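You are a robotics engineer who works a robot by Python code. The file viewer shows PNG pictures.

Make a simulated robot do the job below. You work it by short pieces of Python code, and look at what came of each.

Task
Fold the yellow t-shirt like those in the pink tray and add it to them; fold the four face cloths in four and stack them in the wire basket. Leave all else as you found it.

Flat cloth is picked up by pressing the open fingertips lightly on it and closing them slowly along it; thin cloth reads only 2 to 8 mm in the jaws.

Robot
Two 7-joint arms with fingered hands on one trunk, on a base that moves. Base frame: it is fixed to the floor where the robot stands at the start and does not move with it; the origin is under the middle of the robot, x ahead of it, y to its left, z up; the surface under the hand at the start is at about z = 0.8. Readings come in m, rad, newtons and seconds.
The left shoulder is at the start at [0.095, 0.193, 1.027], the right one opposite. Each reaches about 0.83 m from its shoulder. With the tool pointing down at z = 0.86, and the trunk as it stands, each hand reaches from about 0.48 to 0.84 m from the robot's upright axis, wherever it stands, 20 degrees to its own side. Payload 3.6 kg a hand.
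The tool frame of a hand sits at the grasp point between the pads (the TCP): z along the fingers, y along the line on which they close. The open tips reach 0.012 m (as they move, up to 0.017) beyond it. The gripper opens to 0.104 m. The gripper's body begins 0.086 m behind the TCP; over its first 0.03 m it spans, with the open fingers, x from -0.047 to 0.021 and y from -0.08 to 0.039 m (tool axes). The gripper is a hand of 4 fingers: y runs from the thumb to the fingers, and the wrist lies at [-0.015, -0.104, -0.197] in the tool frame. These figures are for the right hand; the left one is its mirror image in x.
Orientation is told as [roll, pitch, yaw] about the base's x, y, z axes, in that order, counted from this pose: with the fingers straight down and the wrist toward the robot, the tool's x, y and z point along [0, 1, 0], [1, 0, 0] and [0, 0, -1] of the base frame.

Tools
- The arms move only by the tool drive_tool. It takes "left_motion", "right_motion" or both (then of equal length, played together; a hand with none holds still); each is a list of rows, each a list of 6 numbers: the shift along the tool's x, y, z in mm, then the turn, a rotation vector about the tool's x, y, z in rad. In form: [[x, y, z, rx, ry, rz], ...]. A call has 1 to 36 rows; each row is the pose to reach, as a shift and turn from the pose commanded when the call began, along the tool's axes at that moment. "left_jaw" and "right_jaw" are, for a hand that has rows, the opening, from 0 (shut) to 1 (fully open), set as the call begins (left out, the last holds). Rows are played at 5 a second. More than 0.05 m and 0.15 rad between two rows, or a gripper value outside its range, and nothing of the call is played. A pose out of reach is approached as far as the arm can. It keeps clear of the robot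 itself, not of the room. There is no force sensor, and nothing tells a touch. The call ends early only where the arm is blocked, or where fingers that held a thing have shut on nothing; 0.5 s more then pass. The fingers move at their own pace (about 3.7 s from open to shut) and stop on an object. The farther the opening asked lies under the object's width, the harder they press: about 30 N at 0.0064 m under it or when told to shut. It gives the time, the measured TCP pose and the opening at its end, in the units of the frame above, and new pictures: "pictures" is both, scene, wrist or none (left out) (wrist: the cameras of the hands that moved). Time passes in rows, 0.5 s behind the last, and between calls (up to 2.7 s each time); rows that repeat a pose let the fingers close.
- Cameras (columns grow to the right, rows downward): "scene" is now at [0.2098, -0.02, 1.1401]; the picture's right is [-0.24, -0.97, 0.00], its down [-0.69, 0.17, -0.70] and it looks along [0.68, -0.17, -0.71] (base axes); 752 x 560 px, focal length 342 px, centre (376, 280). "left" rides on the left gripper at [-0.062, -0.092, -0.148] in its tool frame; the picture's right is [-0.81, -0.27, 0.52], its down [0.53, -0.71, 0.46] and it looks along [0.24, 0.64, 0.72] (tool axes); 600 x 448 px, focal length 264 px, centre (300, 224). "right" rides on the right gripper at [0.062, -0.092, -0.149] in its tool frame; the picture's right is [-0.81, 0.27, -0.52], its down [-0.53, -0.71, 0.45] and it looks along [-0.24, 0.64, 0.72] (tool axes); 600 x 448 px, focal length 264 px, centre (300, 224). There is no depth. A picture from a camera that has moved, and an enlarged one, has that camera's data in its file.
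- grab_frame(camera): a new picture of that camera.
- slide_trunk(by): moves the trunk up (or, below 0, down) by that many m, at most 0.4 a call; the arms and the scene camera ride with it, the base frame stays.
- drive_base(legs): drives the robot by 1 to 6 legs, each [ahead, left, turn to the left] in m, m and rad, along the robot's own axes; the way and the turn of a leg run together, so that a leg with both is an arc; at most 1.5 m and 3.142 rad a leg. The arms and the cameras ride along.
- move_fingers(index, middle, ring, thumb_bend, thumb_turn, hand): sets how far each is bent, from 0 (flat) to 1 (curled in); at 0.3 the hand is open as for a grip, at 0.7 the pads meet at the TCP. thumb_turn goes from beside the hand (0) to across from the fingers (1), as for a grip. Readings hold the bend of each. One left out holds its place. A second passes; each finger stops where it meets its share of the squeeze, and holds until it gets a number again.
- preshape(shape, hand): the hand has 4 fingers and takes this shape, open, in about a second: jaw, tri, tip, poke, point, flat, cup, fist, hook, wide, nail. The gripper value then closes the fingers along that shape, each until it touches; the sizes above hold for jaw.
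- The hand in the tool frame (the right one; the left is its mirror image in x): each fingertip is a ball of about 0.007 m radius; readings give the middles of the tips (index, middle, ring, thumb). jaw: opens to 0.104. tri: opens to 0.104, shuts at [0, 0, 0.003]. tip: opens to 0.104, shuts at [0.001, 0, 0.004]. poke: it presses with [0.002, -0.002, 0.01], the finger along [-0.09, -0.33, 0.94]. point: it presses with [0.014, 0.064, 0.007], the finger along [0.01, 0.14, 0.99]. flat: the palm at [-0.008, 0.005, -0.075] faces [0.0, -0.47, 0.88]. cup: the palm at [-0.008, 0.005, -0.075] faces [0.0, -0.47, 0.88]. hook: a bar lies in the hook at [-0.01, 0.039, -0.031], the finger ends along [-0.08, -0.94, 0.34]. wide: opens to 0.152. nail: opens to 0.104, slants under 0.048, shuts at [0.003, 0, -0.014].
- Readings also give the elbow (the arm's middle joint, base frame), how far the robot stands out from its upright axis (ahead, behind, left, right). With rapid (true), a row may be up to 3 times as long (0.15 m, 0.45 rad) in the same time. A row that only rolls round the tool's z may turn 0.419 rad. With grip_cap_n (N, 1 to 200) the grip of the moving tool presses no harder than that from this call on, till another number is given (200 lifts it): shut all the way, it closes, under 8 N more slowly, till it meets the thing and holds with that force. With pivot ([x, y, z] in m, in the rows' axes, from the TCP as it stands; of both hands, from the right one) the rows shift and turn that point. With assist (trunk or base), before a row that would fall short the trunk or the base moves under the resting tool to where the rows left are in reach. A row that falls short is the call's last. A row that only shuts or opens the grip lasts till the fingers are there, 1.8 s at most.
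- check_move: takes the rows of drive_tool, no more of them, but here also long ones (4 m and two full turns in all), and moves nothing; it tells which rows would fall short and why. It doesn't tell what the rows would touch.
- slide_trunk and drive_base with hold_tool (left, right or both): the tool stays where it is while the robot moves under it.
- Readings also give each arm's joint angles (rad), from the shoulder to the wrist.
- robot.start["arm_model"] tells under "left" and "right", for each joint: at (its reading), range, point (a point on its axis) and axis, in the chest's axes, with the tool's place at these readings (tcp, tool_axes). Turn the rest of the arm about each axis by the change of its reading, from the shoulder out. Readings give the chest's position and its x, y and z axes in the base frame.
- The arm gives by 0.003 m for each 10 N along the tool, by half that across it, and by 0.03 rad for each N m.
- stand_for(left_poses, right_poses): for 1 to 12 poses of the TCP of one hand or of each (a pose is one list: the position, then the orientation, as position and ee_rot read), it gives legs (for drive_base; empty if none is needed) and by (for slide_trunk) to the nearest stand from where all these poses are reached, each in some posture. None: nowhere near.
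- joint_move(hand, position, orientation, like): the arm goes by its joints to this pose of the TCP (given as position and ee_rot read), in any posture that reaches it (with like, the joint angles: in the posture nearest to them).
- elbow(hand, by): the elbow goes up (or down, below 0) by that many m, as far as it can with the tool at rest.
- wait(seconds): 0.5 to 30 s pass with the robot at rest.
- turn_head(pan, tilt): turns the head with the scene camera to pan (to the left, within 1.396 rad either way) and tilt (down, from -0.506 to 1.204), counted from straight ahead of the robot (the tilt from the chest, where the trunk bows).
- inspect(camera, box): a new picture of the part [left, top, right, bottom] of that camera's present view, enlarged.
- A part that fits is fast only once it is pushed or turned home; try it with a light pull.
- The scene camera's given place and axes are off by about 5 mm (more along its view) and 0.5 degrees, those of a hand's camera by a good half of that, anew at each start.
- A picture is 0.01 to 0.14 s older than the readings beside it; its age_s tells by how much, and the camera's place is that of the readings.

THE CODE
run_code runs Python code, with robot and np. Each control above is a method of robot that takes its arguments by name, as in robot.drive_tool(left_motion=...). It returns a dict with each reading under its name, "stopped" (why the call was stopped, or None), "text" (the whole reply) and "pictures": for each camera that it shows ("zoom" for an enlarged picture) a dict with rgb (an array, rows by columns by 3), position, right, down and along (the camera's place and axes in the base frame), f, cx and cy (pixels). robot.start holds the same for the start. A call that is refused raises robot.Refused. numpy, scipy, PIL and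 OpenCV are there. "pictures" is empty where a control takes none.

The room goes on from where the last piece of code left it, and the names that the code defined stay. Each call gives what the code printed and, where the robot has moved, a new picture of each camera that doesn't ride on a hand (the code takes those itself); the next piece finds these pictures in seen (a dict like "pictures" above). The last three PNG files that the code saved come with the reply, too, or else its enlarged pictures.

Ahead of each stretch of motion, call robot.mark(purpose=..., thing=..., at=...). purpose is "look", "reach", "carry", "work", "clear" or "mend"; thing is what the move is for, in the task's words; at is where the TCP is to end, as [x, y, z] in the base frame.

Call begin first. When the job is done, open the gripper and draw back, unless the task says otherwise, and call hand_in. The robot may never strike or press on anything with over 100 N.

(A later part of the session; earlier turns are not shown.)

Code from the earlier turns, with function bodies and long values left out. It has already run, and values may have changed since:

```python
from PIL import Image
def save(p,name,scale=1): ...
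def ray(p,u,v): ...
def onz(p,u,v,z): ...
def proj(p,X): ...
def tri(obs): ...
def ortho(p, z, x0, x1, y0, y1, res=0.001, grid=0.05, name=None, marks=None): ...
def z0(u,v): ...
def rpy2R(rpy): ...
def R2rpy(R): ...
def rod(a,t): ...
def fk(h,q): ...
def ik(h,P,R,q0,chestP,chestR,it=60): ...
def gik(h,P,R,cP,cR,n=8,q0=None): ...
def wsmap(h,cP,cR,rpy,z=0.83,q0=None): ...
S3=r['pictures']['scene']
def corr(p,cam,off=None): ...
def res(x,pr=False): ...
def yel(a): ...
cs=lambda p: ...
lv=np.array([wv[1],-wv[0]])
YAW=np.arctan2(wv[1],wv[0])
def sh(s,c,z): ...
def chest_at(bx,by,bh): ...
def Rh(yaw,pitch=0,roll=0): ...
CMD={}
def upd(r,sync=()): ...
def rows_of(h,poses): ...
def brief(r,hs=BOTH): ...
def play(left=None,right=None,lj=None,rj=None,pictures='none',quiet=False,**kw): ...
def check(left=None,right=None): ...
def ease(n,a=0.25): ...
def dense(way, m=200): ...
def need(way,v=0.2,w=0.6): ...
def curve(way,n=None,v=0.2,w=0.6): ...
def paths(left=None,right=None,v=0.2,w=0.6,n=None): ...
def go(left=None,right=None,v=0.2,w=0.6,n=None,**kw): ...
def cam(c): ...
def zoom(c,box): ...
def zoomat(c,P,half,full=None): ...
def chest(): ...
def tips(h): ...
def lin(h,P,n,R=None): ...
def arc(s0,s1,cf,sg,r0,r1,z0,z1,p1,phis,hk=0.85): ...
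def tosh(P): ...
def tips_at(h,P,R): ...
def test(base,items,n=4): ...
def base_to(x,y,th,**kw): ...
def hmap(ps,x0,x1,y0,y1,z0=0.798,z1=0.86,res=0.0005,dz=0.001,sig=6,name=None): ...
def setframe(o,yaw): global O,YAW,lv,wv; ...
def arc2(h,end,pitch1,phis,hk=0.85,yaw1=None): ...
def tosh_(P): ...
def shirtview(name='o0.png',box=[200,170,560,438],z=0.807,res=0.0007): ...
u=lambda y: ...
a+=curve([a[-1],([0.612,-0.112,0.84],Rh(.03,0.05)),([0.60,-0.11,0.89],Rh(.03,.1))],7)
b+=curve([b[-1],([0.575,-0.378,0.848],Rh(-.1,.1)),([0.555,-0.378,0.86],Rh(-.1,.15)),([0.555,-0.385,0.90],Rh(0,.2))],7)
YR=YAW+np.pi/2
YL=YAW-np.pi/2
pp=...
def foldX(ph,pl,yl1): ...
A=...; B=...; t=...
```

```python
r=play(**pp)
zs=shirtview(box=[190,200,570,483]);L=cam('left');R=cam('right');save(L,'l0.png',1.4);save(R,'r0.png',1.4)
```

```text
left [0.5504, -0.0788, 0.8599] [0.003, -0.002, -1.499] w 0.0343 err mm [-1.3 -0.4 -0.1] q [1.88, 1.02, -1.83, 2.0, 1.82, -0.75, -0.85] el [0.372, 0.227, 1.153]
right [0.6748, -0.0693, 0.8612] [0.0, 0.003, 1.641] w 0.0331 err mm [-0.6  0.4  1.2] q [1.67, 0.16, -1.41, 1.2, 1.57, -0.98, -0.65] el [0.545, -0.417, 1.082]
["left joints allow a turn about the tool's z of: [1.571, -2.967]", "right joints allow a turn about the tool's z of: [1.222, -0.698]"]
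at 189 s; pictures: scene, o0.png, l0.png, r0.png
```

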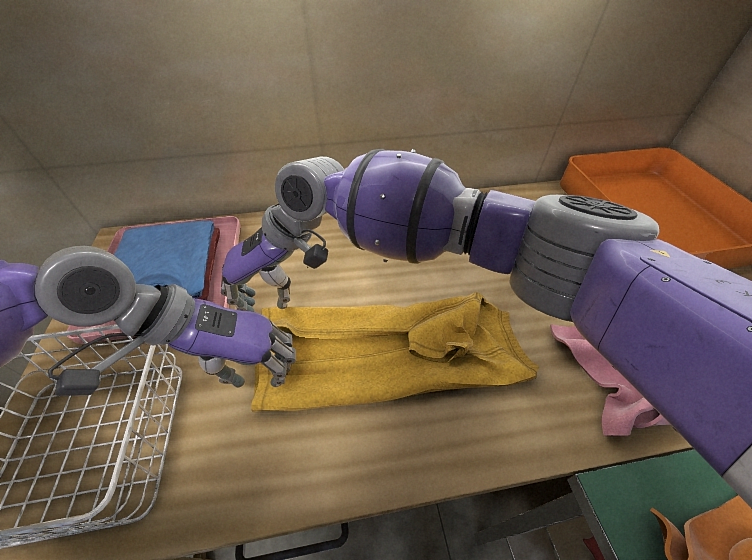

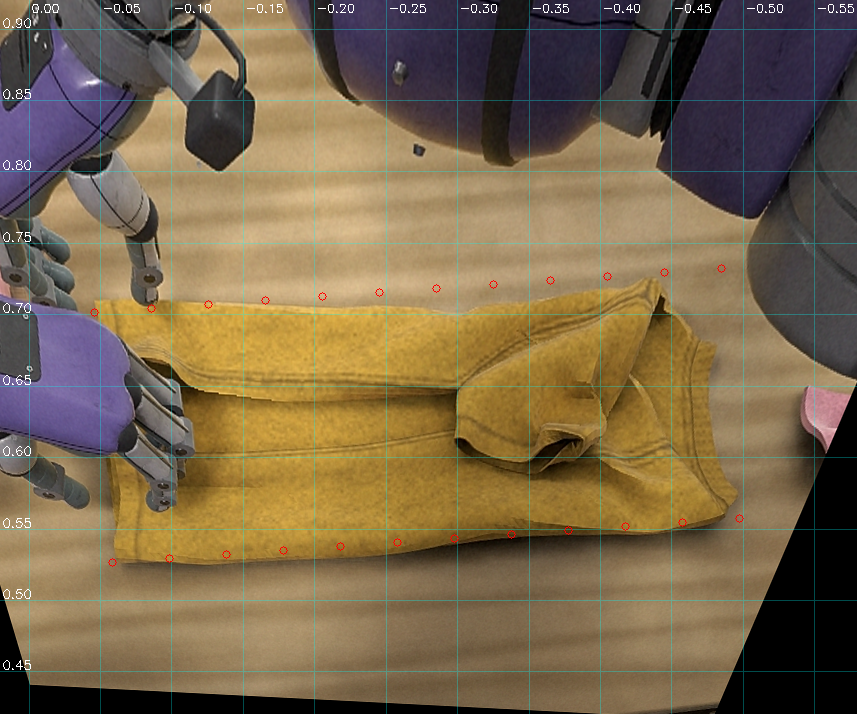

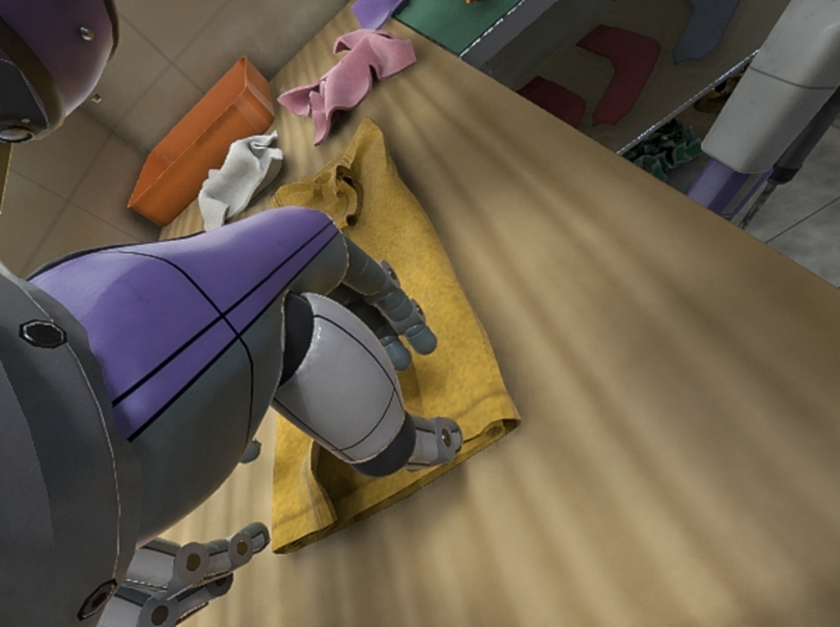

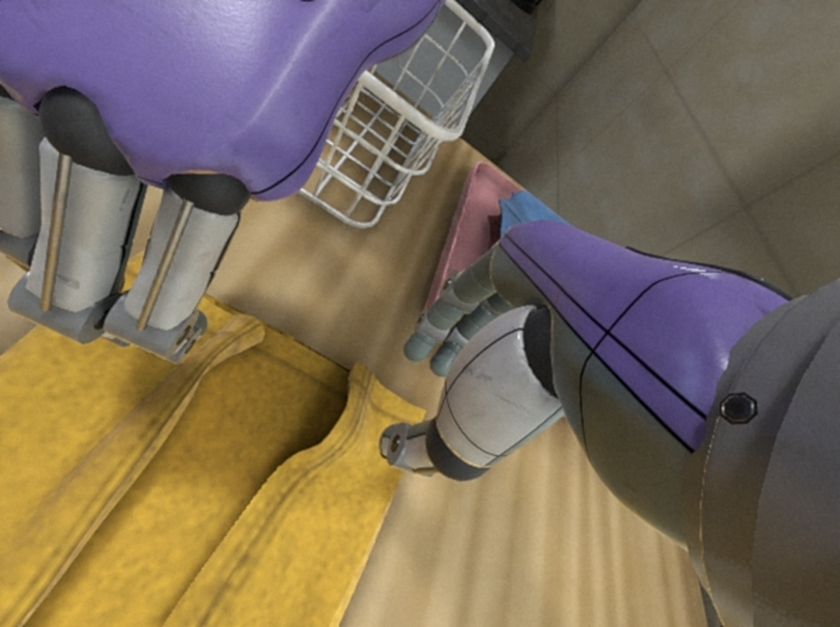

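```python
GL=np.array([0.551,-0.079]);GR=np.array([0.678,-0.067])
r=go(left=[([*GL,0.835],Rh(YL,-.02)),([*GL,0.8112],Rh(YL,-.02))],right=[([*GR,0.835],Rh(YR,.02)),([*GR,0.8112],Rh(YR,.02))],v=0.06)
print(tips('left')[:,2].round(4),tips('right')[:,2].round(4))
a=lin('left',[*(GL+0.016*lv),0.8112],6);b=lin('right',[*(GR+0.014*lv),0.8112],6)
r=play(left=a+a[-1:]*3,right=b+b[-1:]*3,lj=0,rj=0,grip_cap_n=8)
robot.mark(purpose='work', thing='yellow t-shirt', at=sh(.40,-.06,.826).round(3).tolist())
sL=tosh_(CMD['left'][0]);sR=tosh_(CMD['right'][0]);print(sL,sR)
r=go(left=[(sh(sL[0]+.004,sL[1]-.002,.845),Rh(YL,.03))],right=[(sh(sR[0]+.004,sR[1]+.002,.845),Rh(YR,-.03))],v=0.08)
save(cam('left'),'l0.png',1.4);save(cam('right'),'r0.png',1.4);save(zoomat('scene',[0.61,-0.11,0.82],90),'s0.png')
```

```text
left [0.5501, -0.0801, 0.8141] [0.002, -0.024, -1.503] w 0.0347 err mm [-0.9 -1.1  2.9] q [1.78, 0.98, -1.86, 1.9, 1.84, -0.66, -0.97] el [0.377, 0.22, 1.132]
right [0.6769, -0.0663, 0.8146] [0.0, 0.017, 1.639] w 0.0335 err mm [-1.1  0.7  3.4] q [1.59, 0.1, -1.42, 1.06, 1.56, -0.95, -0.75] el [0.535, -0.399, 1.061]
["left joints allow a turn about the tool's z of: [1.571, -0.175]", "right joints allow a turn about the tool's z of: [1.222, -0.524]"]
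[0.8106 0.8116 0.8145 0.8101] [0.8104 0.8102 0.8141 0.8123]
left [0.5517, -0.097, 0.8147] [0.004, -0.023, -1.505] w 0.0 err mm [-0.4 -2.   3.5] q [1.78, 0.94, -1.86, 1.91, 1.8, -0.65, -0.9] el [0.388, 0.212, 1.13]
right [0.6777, -0.0803, 0.8156] [0.0, 0.014, 1.639] w 0.0 err mm [-1.3  0.7  4.4] q [1.59, 0.15, -1.41, 1.11, 1.56, -0.95, -0.75] el [0.536, -0.414, 1.06]
["left joints allow a turn about the tool's z of: [1.571, -0.175]", "right joints allow a turn about the tool's z of: [1.222, -0.524]"]
[ 0.03852748 -0.06473417  0.8112    ] [0.03343961 0.06279412 0.8112    ]
left [0.5497, -0.0993, 0.8451] [0.002, 0.035, -1.504] w 0.0 err mm [-0.7 -0.2  0.1] q [1.87, 0.94, -1.87, 1.99, 1.72, -0.72, -0.74] el [0.3919, 0.213, 1.15]
right [0.6805, -0.0848, 0.8459] [-0.002, -0.031, 1.641] w 0.0 err mm [-0.8  0.   0.9] q [1.62, 0.21, -1.4, 1.19, 1.6, -0.95, -0.73] el [0.54, -0.431, 1.072]
["left joints allow a turn about the tool's z of: [1.571, -2.793]", "right joints allow a turn about the tool's z of: [1.222, -0.698]"]
at 194 s; pictures: scene, l0.png, r0.png, s0.png
```

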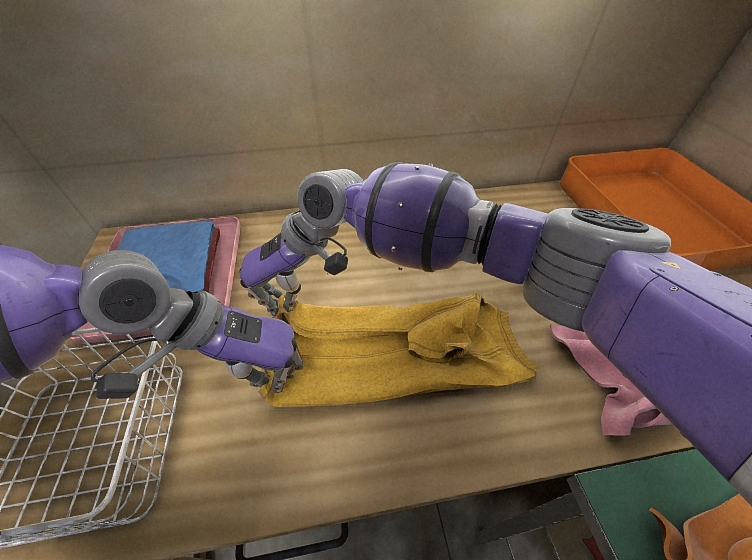

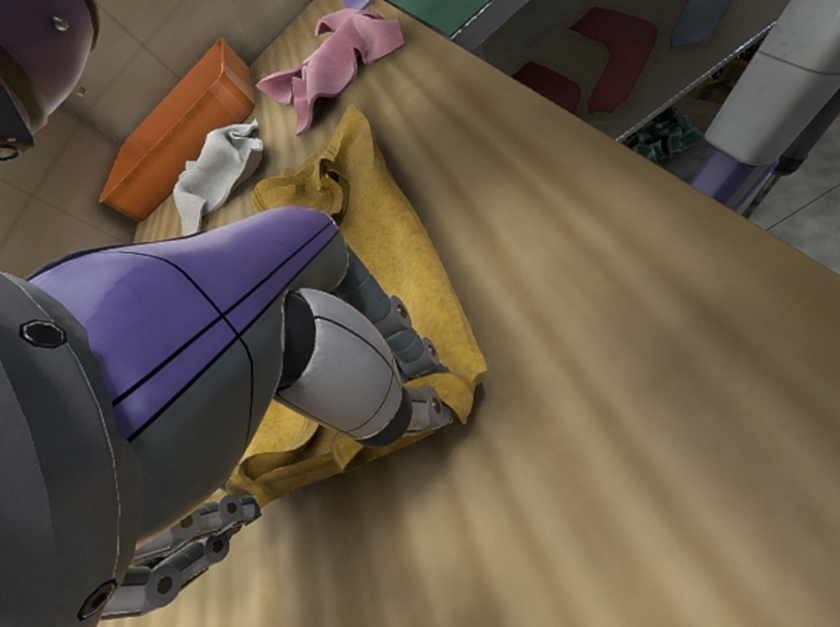

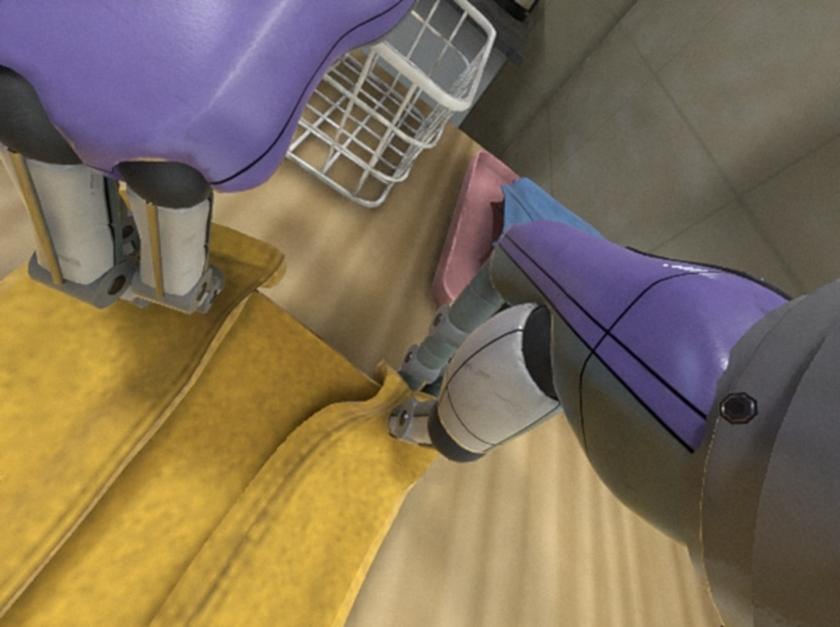

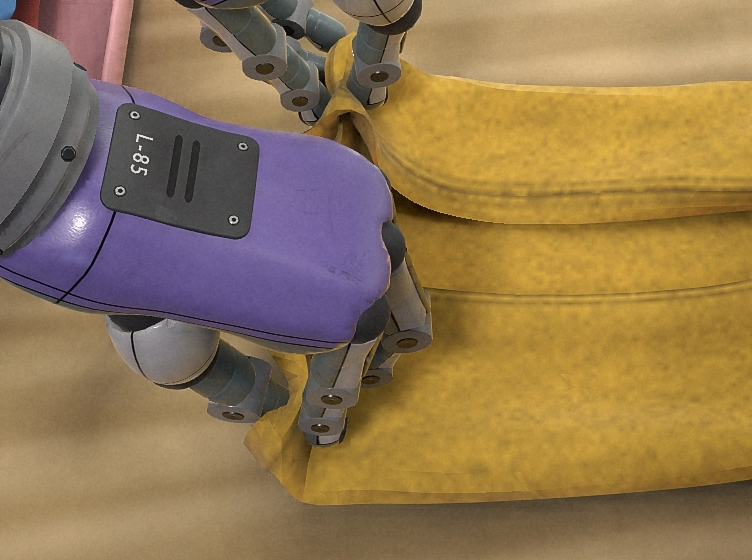

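```python
ph=0.2+ease(20)*(np.pi-0.2)
def fx(p,s0,s1,c0,c1,y,pl):
    u=p/np.pi;return (sh(s0+(s1-s0)*(1-np.cos(p))/2,c0+(c1-c0)*u,.814+.016*u+0.155*np.sin(p)),Rh(y,pl*u))
A=[fx(p,.039,.388,-.067,-.070,YL,0.35) for p in ph];B=[fx(p,.034,.374,.065,.060,YR,-0.5) for p in ph]
t=check(left=A,right=B)
if 'short' not in t:
    r=play(left=A,right=B)
    zs=zoom('scene',[320,230,600,438]);save(zs,'s0.png',1.3);save(cam('left'),'l0.png',1.4);save(cam('right'),'r0.png',1.4)
```

```text
check: every row is in reach
left fingertips at the last pose, as now bent (base frame): [[0.564, -0.446, 0.825], [0.581, -0.446, 0.825], [0.597, -0.442, 0.829], [0.57, -0.431, 0.83]]
right fingertips at the last pose, as now bent (base frame): [[0.693, -0.417, 0.828], [0.71, -0.415, 0.828], [0.726, -0.419, 0.831], [0.7, -0.432, 0.82]]
left [0.5703, -0.4446, 0.8291] [-0.002, 0.346, -1.503] w 0.0 err mm [-1.  -0.7 -0.9] q [1.67, -0.32, -1.62, 1.09, 1.29, -1.18, -0.18] el [0.491, -0.141, 1.088]
right [0.6992, -0.421, 0.8309] [-0.002, -0.496, 1.644] w 0.0 err mm [-0.8 -0.1  0.9] q [1.27, 0.8, -0.94, 0.93, 2.3, -1.42, -1.79] el [0.451, -0.613, 1.042]
["left joints allow a turn about the tool's z of: [0.175, -1.047]", "right joints allow a turn about the tool's z of: [1.047, -0.698]"]
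at 199 s; pictures: scene, s0.png, l0.png, r0.png
```

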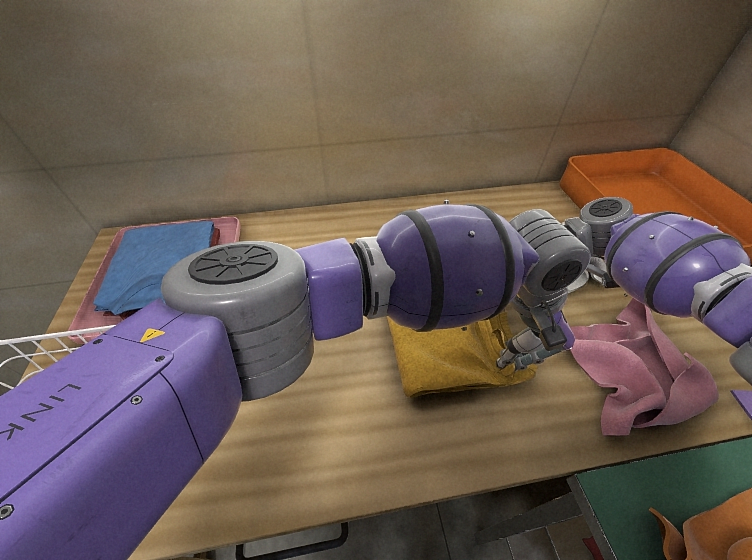

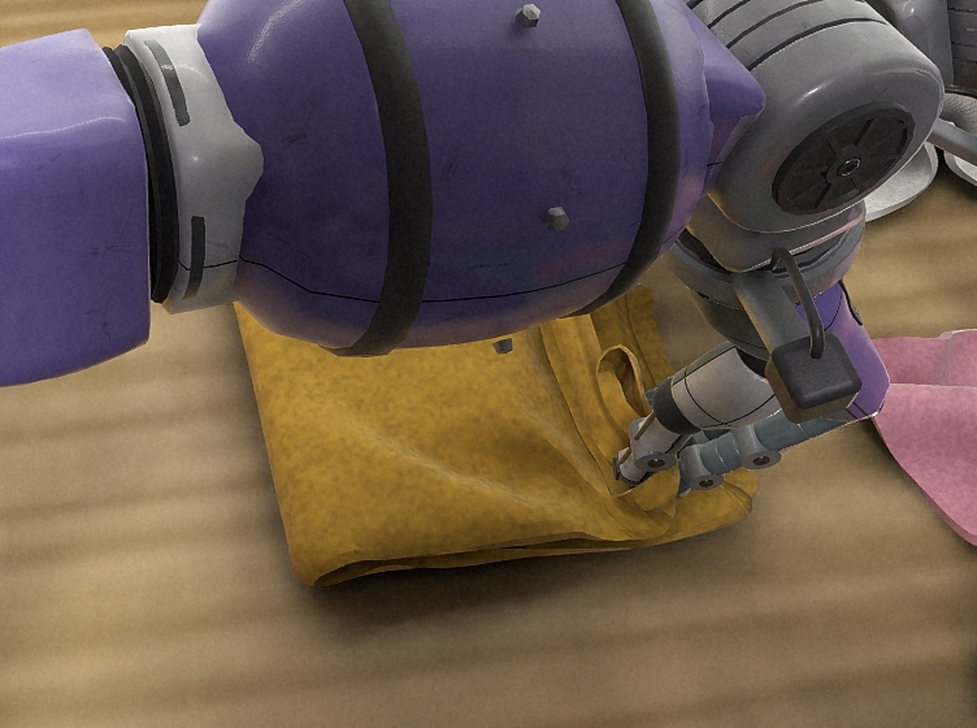

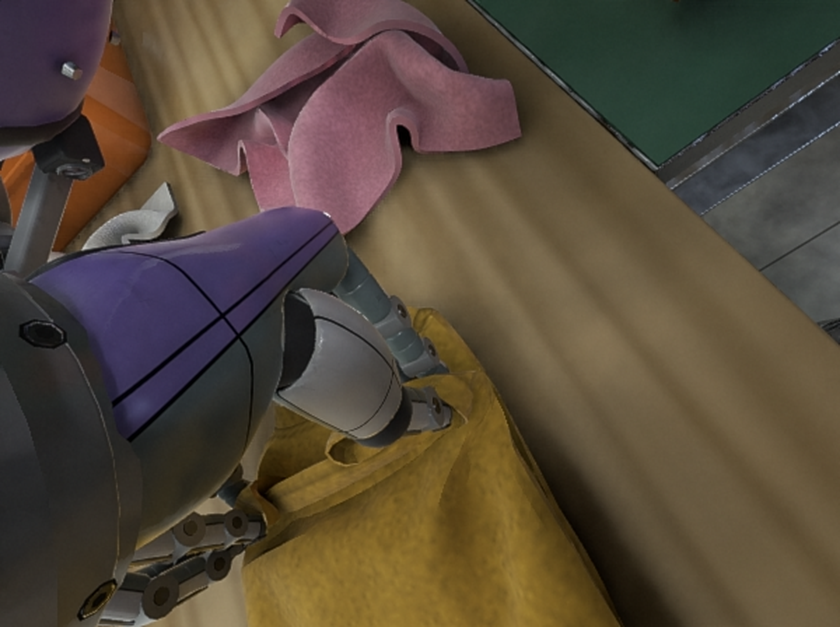

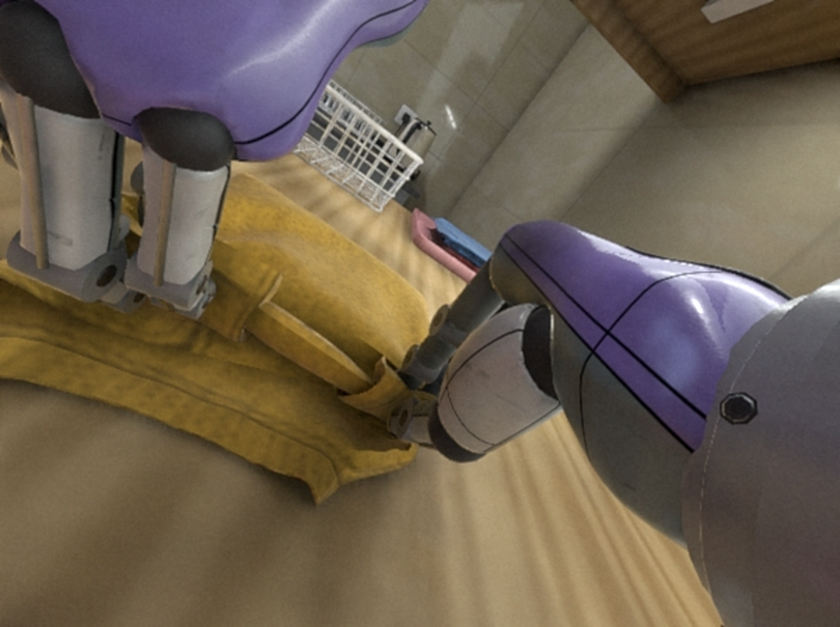

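```python
robot.mark(purpose='clear', thing='yellow t-shirt', at=sh(.45,-.07,.89).round(3).tolist())
a=curve([CMD['left'],(sh(.402,-.070,.838),Rh(YL,0.05))],6);b=curve([CMD['right'],(sh(.386,.060,.840),Rh(YR,-.05))],6)
a+=curve([a[-1],(sh(.425,-.070,.840),Rh(YL,-.1)),(sh(.452,-.070,.841),Rh(YL,-.12)),(sh(.455,-.07,.89),Rh(YL,-.1))],8)
b+=curve([b[-1],(sh(.41,.060,.840),Rh(YR,.1)),(sh(.44,.060,.841),Rh(YR,.12)),(sh(.445,.06,.89),Rh(YR,.1))],8)
t=check(left=a,right=b)
if 'short' not in t:
    r=play(left=a,right=b,lj=.33,rj=.33)
    zs=zoom('scene',[320,230,600,438]);save(zs,'s0.png',1.3);save(cam('left'),'l0.png',1.4);save(cam('right'),'r0.png',1.4)
```

```text
check: every row is in reach
left fingertips at the last pose, as now bent (base frame): [[0.569, -0.515, 0.886], [0.586, -0.515, 0.886], [0.602, -0.51, 0.889], [0.575, -0.499, 0.884]]
right fingertips at the last pose, as now bent (base frame): [[0.698, -0.49, 0.886], [0.715, -0.489, 0.885], [0.731, -0.49, 0.89], [0.706, -0.507, 0.889]]
left [0.575, -0.5116, 0.8894] [0.0, -0.099, -1.503] w 0.0347 err mm [-1.  -0.8 -0.6] q [1.64, -0.22, -1.5, 1.26, 1.28, -0.86, -0.18] el [0.497, -0.11, 1.079]
right [0.7045, -0.4916, 0.8908] [-0.002, 0.103, 1.641] w 0.0343 err mm [-0.5  0.1  0.8] q [1.57, 1.01, -1.17, 1.34, 1.86, -1.37, -1.32] el [0.448, -0.656, 1.117]
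["left joints allow a turn about the tool's z of: [0.524, -1.222]", "right joints allow a turn about the tool's z of: [1.222, -1.92]"]
at 203 s; pictures: scene, s0.png, l0.png, r0.png
```

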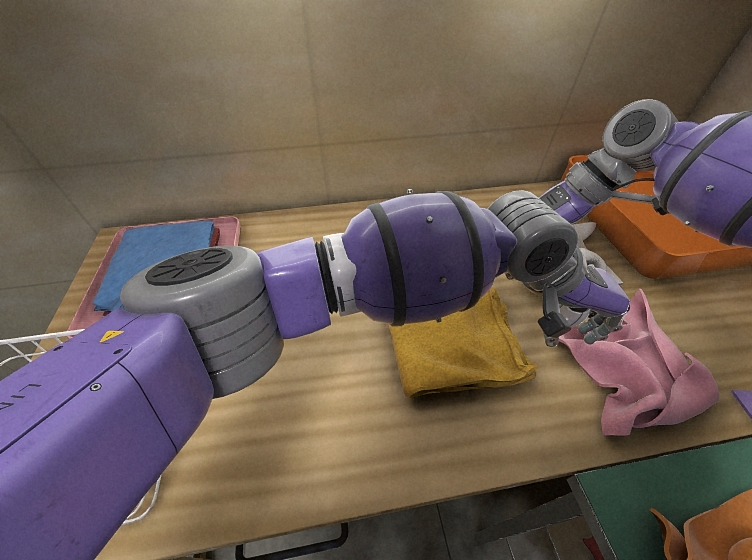

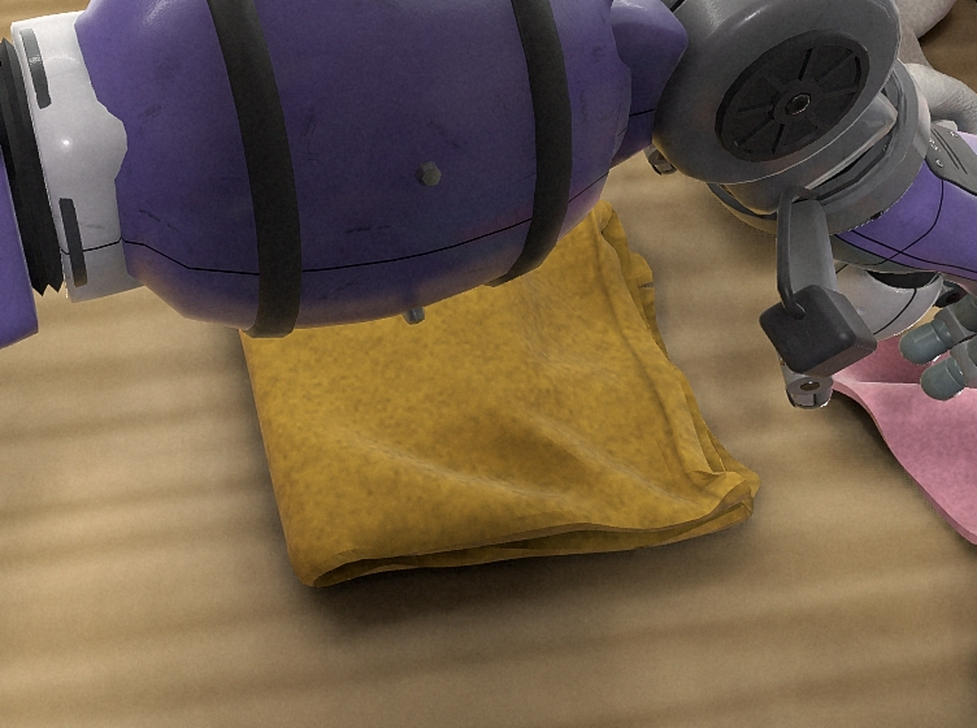

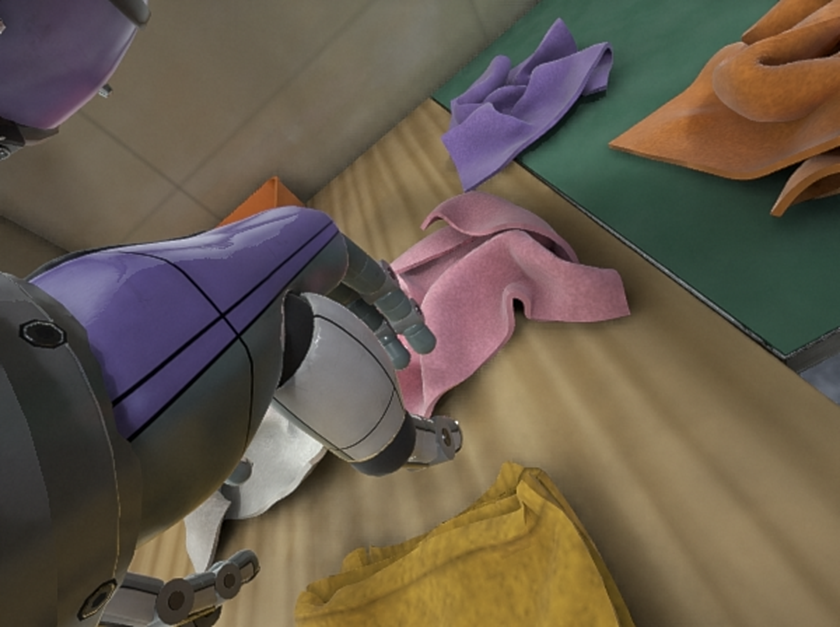

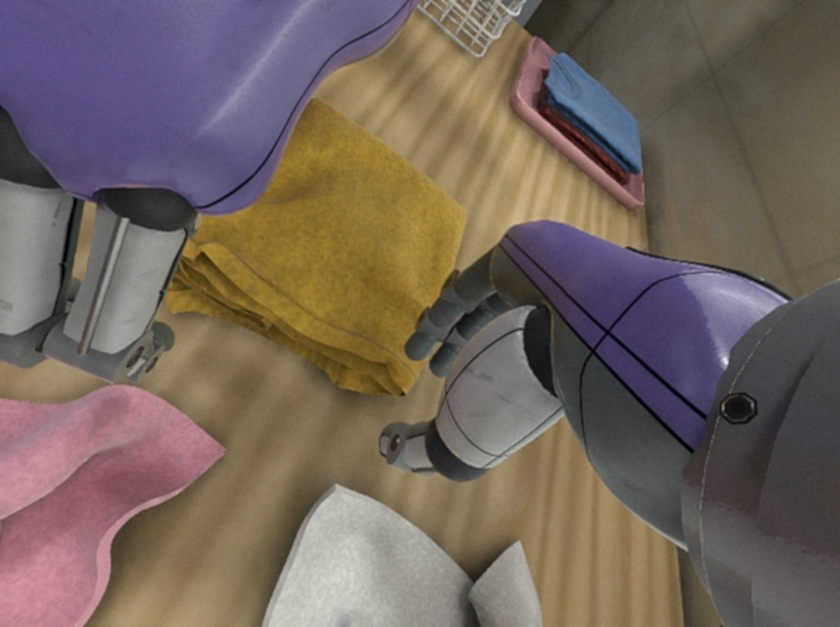

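```python
print('table leg foot',onz(cs(S3),281,388,0).round(2))
robot.mark(purpose='reach', thing='folded yellow t-shirt', at=[0.587,-0.362,0.818])
G=np.array([0.587,-0.364])
pp=paths(left=[([0.58,-0.42,0.885],Rh(YL,-.05)),([*G,0.86],Rh(YL,-.01)),([*G,0.845],Rh(YL,-.01))],right=[([0.69,-0.50,0.91],Rh(1.1)),([0.66,-0.50,0.92],Rh(0.6))],n=13)
t=check(**pp)
if 'short' not in t:
    r=play(**pp,lj=1.0)
    r=go(left=[([*G,0.8155],Rh(YL,-.01))],v=0.05);print(tips('left').round(4))
    zs=zoom('scene',[320,230,600,438]);save(zs,'s0.png',1.3);save(cam('left'),'l0.png',1.4);R=cam('right');save(R,'r0.png',1.4)
```

```text
table leg foot [0.36 0.25 0.  ]
check: every row is in reach
left fingertips at the last pose, as now bent (base frame): [[0.582, -0.389, 0.841], [0.599, -0.389, 0.841], [0.616, -0.388, 0.845], [0.584, -0.34, 0.842]]
right fingertips at the last pose, as now bent (base frame): [[0.677, -0.481, 0.916], [0.686, -0.495, 0.916], [0.694, -0.509, 0.92], [0.639, -0.514, 0.917]]
left [0.5859, -0.3646, 0.8443] [0.002, -0.01, -1.501] w 0.0971 err mm [-1.1 -0.6 -0.7] q [1.6, 0.18, -1.53, 1.59, 1.3, -0.9, -0.25] el [0.493, 0.013, 1.061]
right [0.6602, -0.5002, 0.92] [0.0, -0.005, 0.602] w 0.0343 err mm [ 0.2 -0.2  0. ] q [1.4, 1.45, -1.14, 2.01, 1.37, -0.78, 0.08] el [0.339, -0.723, 1.163]
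["left joints allow a turn about the tool's z of: [1.396, -2.443]", "right joints allow a turn about the tool's z of: [2.618, -3.142]"]
left [0.5863, -0.3649, 0.8178] [0.003, -0.014, -1.501] w 0.0967 err mm [-0.7 -0.9  2.3] q [1.55, 0.17, -1.55, 1.53, 1.28, -0.86, -0.29] el [0.487, 0.01, 1.047]
["left joints allow a turn about the tool's z of: [1.396, -2.443]"]
[[ 0.5844 -0.4221  0.8155]
 [ 0.6008 -0.4229  0.8158]
 [ 0.6184 -0.4223  0.8196]
 [ 0.5816 -0.3052  0.8156]]
at 208 s; pictures: scene, s0.png, l0.png, r0.png
```

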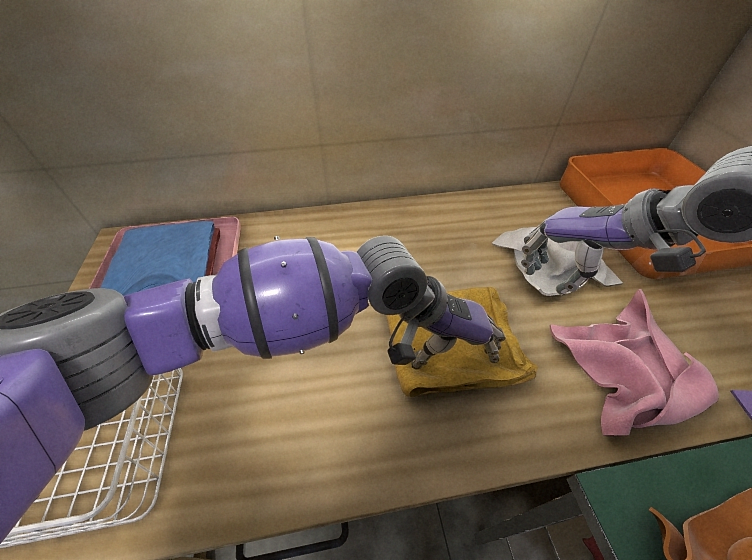

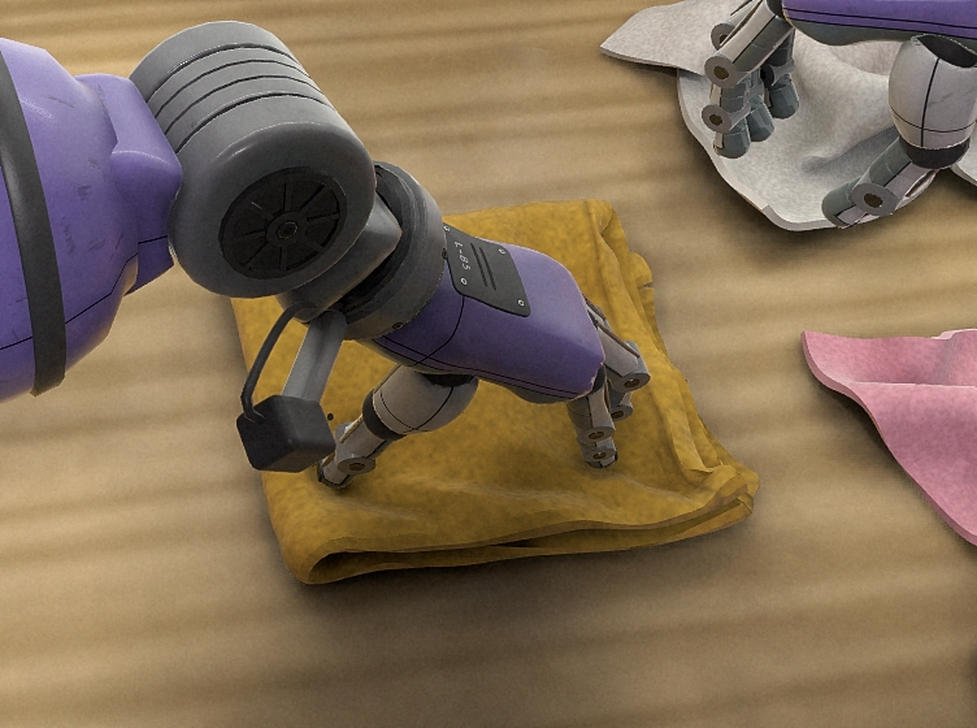

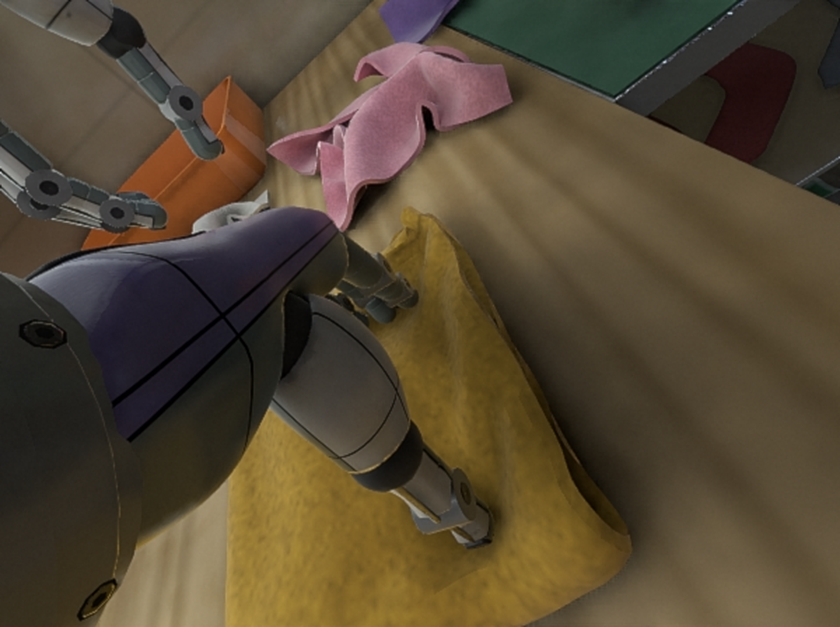

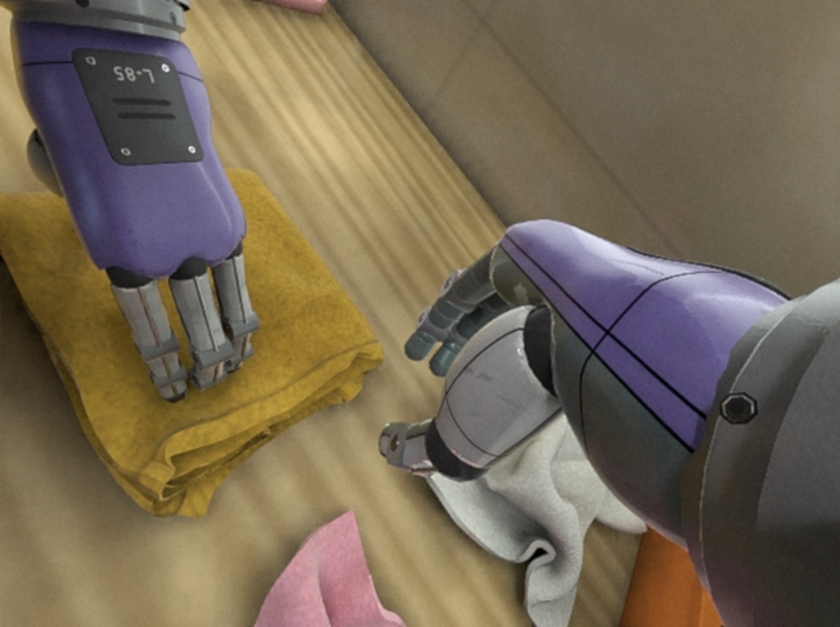

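```python
C0=np.array([0.628,-0.372]);C1=np.array([0.615,-0.19]);DT=1.65
def rot2(a): return np.array([[np.cos(a),-np.sin(a)],[np.sin(a),np.cos(a)]])
def tw(u):
    ut=np.sin(min(1,u/0.75)*np.pi/2);a=DT*(u**1.3)
    return ([*(C0+(C1-C0)*ut+rot2(a)@(G-C0)),0.816],Rh(YL+a,-.01))
A=[tw(u) for u in ease(22)]
robot.mark(purpose='work', thing='folded yellow t-shirt', at=[round(float(x),3) for x in A[-1][0]])
t=check(left=A)
if 'short' not in t:
    r=play(left=A[:11])
    zs=zoom('scene',[240,230,560,468]);save(zs,'s0.png',1.3);save(zoomat('right',[0.62,-0.22,0.82],110),'r0.png',1.4)
```

```text
check: every row is in reach
left fingertips at the last pose, as now bent (base frame): [[0.67, -0.229, 0.815], [0.666, -0.212, 0.813], [0.664, -0.196, 0.817], [0.55, -0.241, 0.814]]
left [0.5791, -0.2356, 0.8183] [0.002, -0.017, -0.834] w 0.0909 err mm [-0.5 -2.   2.3] q [1.38, 0.58, -1.45, 2.03, 0.64, -1.01, 0.57] el [0.42, 0.126, 1.025]
["left joints allow a turn about the tool's z of: [3.491, -1.396]"]
at 211 s; pictures: scene, s0.png, r0.png
```

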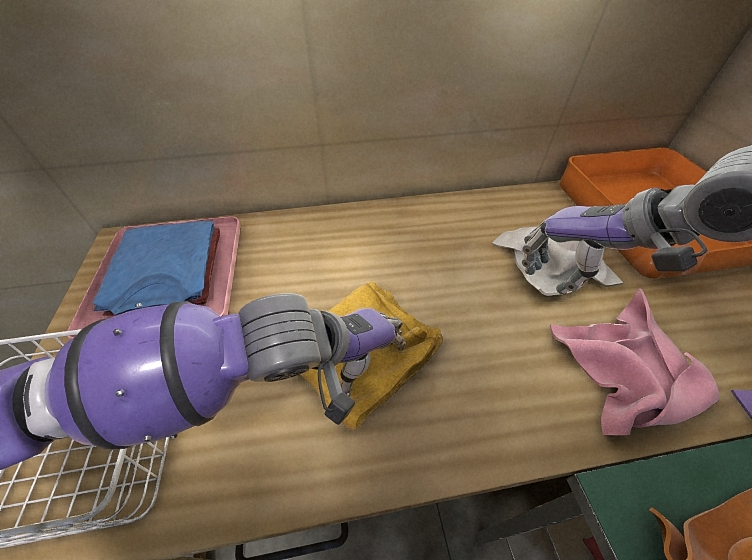

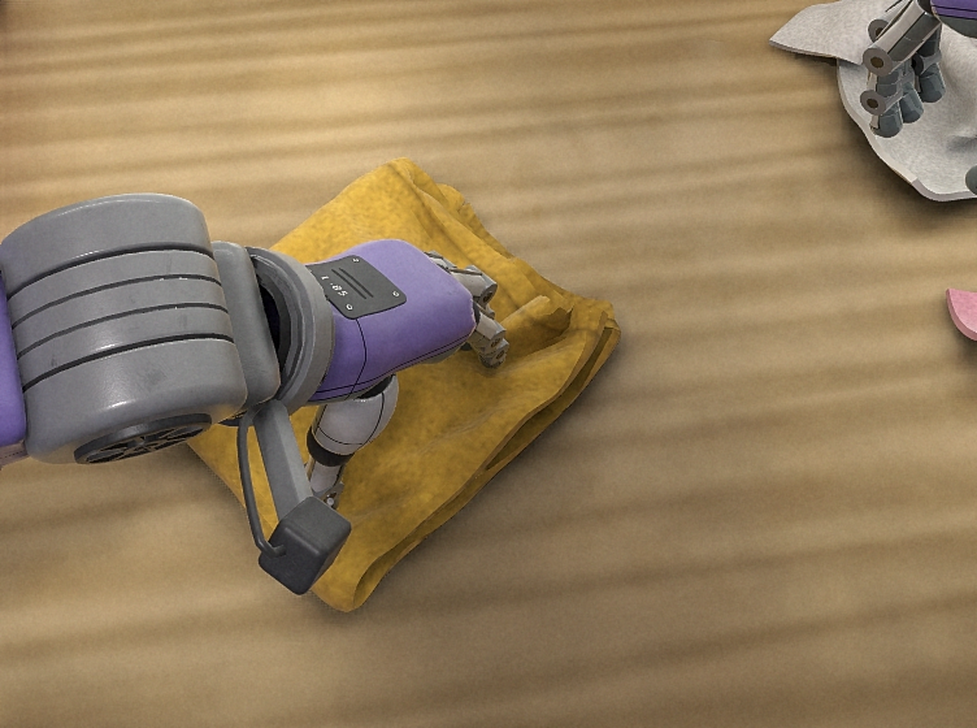

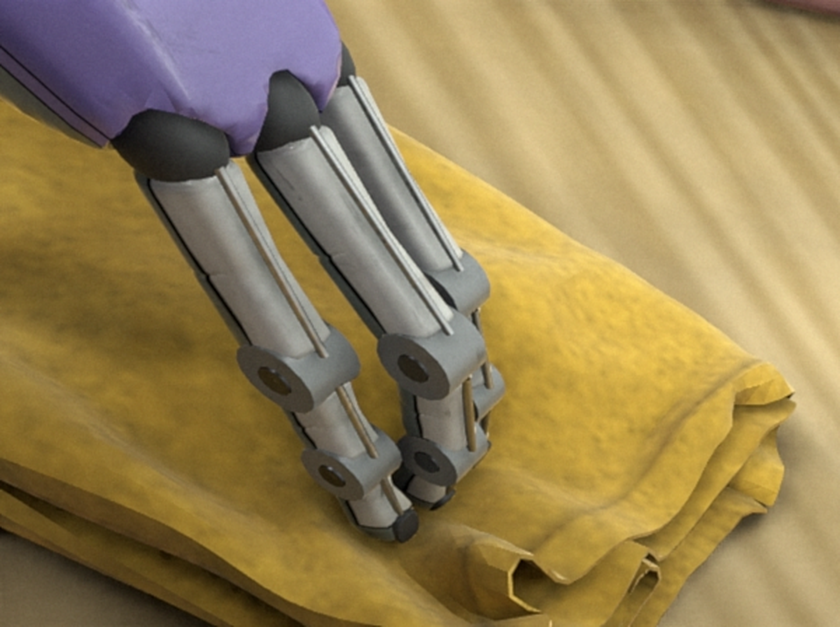

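```python
r=play(left=[(np.array(p)+[0,0,0.0008],R) for p,R in A[11:]])
P=CMD['left'][0]
robot.mark(purpose='reach', thing='far corners of the folded yellow t-shirt', at=[0.70,-0.12,0.82])
r=go(left=[(P+[0,0,0.03],Rh(0.15)),([0.64,-0.14,0.90],Rh(0.0)),([0.66,-0.09,0.92],Rh(-0.1))],right=[([0.66,-0.40,0.92],Rh(0.5)),([0.67,-0.30,0.92],Rh(0.45))],lj=0.4,rj=0.4)
zs=zoom('scene',[200,230,520,468]);save(zs,'s0.png',1.3);save(cam('left'),'l0.png',1.4);R=cam('right');save(R,'r0.png',1.4)
```

```text
left [0.61, -0.2318, 0.8181] [-0.004, -0.016, 0.147] w 0.0913 err mm [-0.3 -0.3  1.3] q [1.2, 0.29, -1.31, 1.94, 0.14, -1.7, 1.38] el [0.419, 0.042, 0.969]
["left joints allow a turn about the tool's z of: [4.189, -0.524]"]
left [0.6591, -0.0906, 0.9203] [0.002, -0.002, -0.099] w 0.0421 err mm [-0.9 -0.6  0.3] q [1.36, 0.72, -1.01, 2.09, 0.65, -1.47, 0.92] el [0.399, 0.167, 1.046]
right [0.67, -0.2997, 0.9213] [0.004, 0.002, 0.45] w 0.0402 err mm [0.  0.3 1.3] q [1.51, 0.87, -1.2, 2.12, 0.8, -1.26, 0.86] el [0.47, -0.624, 1.088]
["left joints allow a turn about the tool's z of: [3.665, -2.094]", "right joints allow a turn about the tool's z of: [2.094, -3.665]"]
at 218 s; pictures: scene, s0.png, l0.png, r0.png
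```

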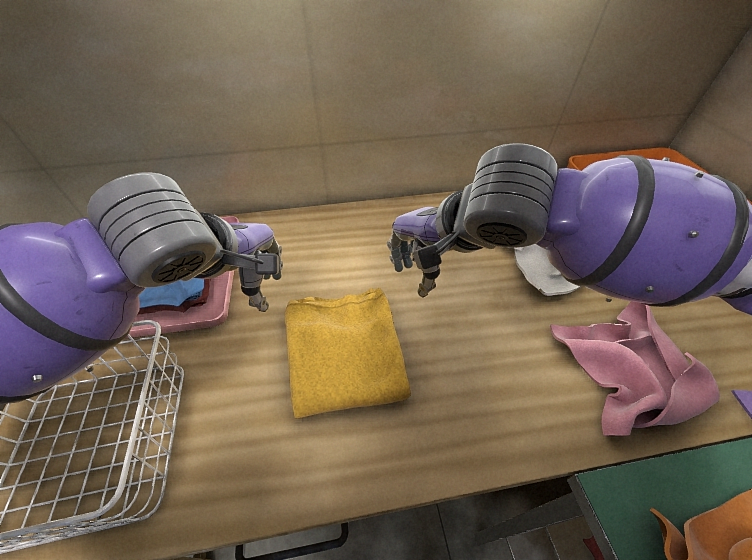

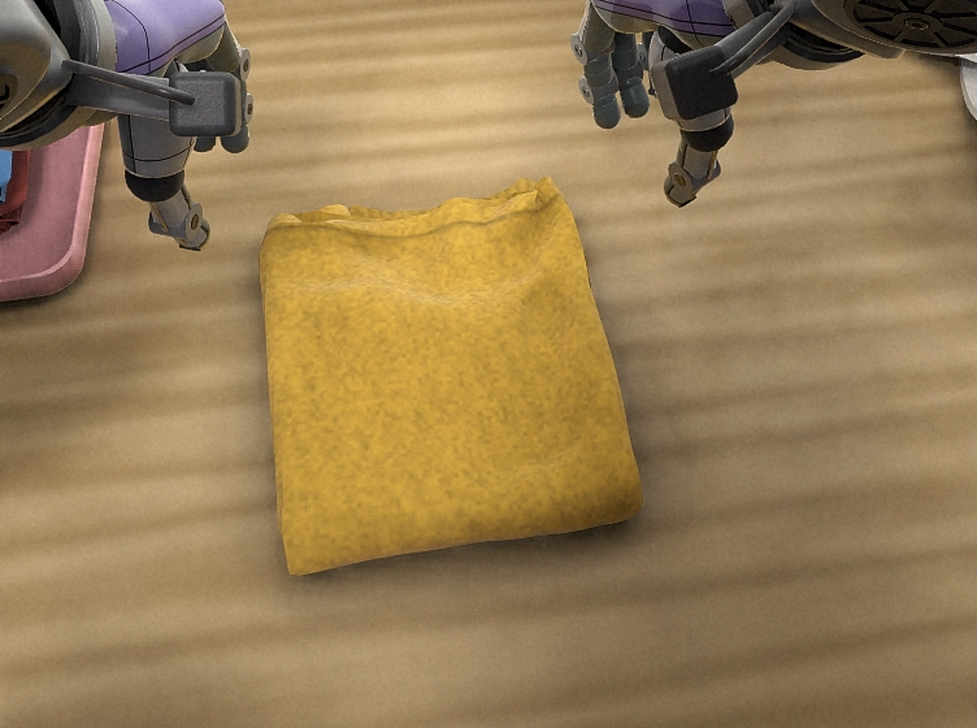

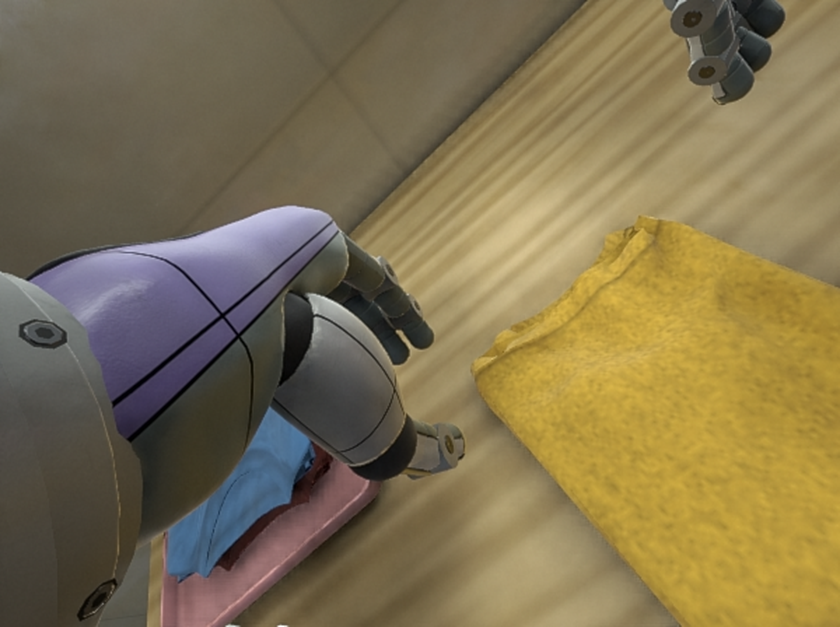

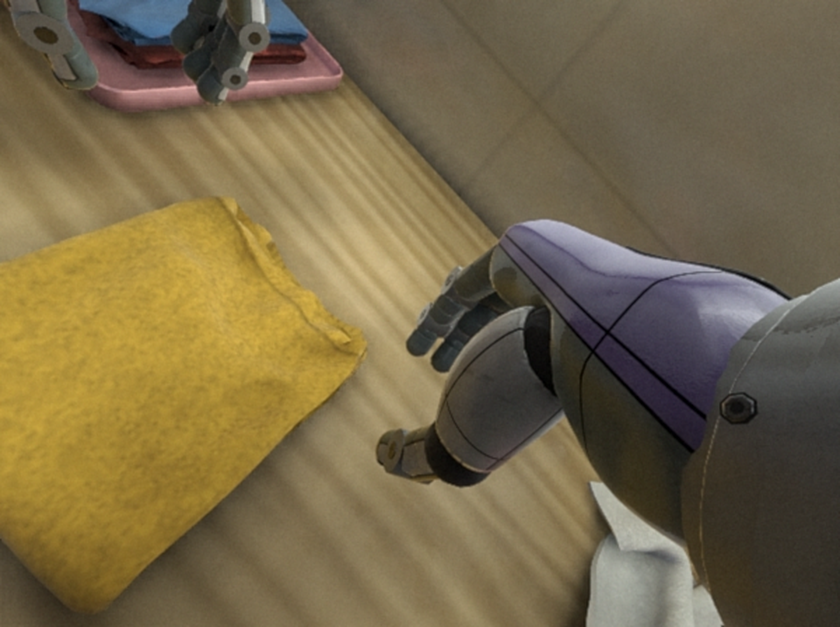

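```python
S=cam('scene')
a=ortho(cs(S3),0.803,0.33,0.66,-0.02,0.33,res=0.0006,grid=0.05)
b=ortho(S,0.803,0.33,0.66,-0.02,0.33,res=0.0006,grid=0.05)
Image.fromarray(np.hstack([a,b])).save('o1.png')
A_=[zoomat('scene',[0.62,-0.19,0.82],90),cam('left'),cam('right')]
Z,cf=hmap(A_,0.49,0.76,-0.31,-0.07,z1=0.85,res=0.0004,sig=8,name='o0.png')
```

```text
at 218 s; pictures: o1.png, o0.png
```

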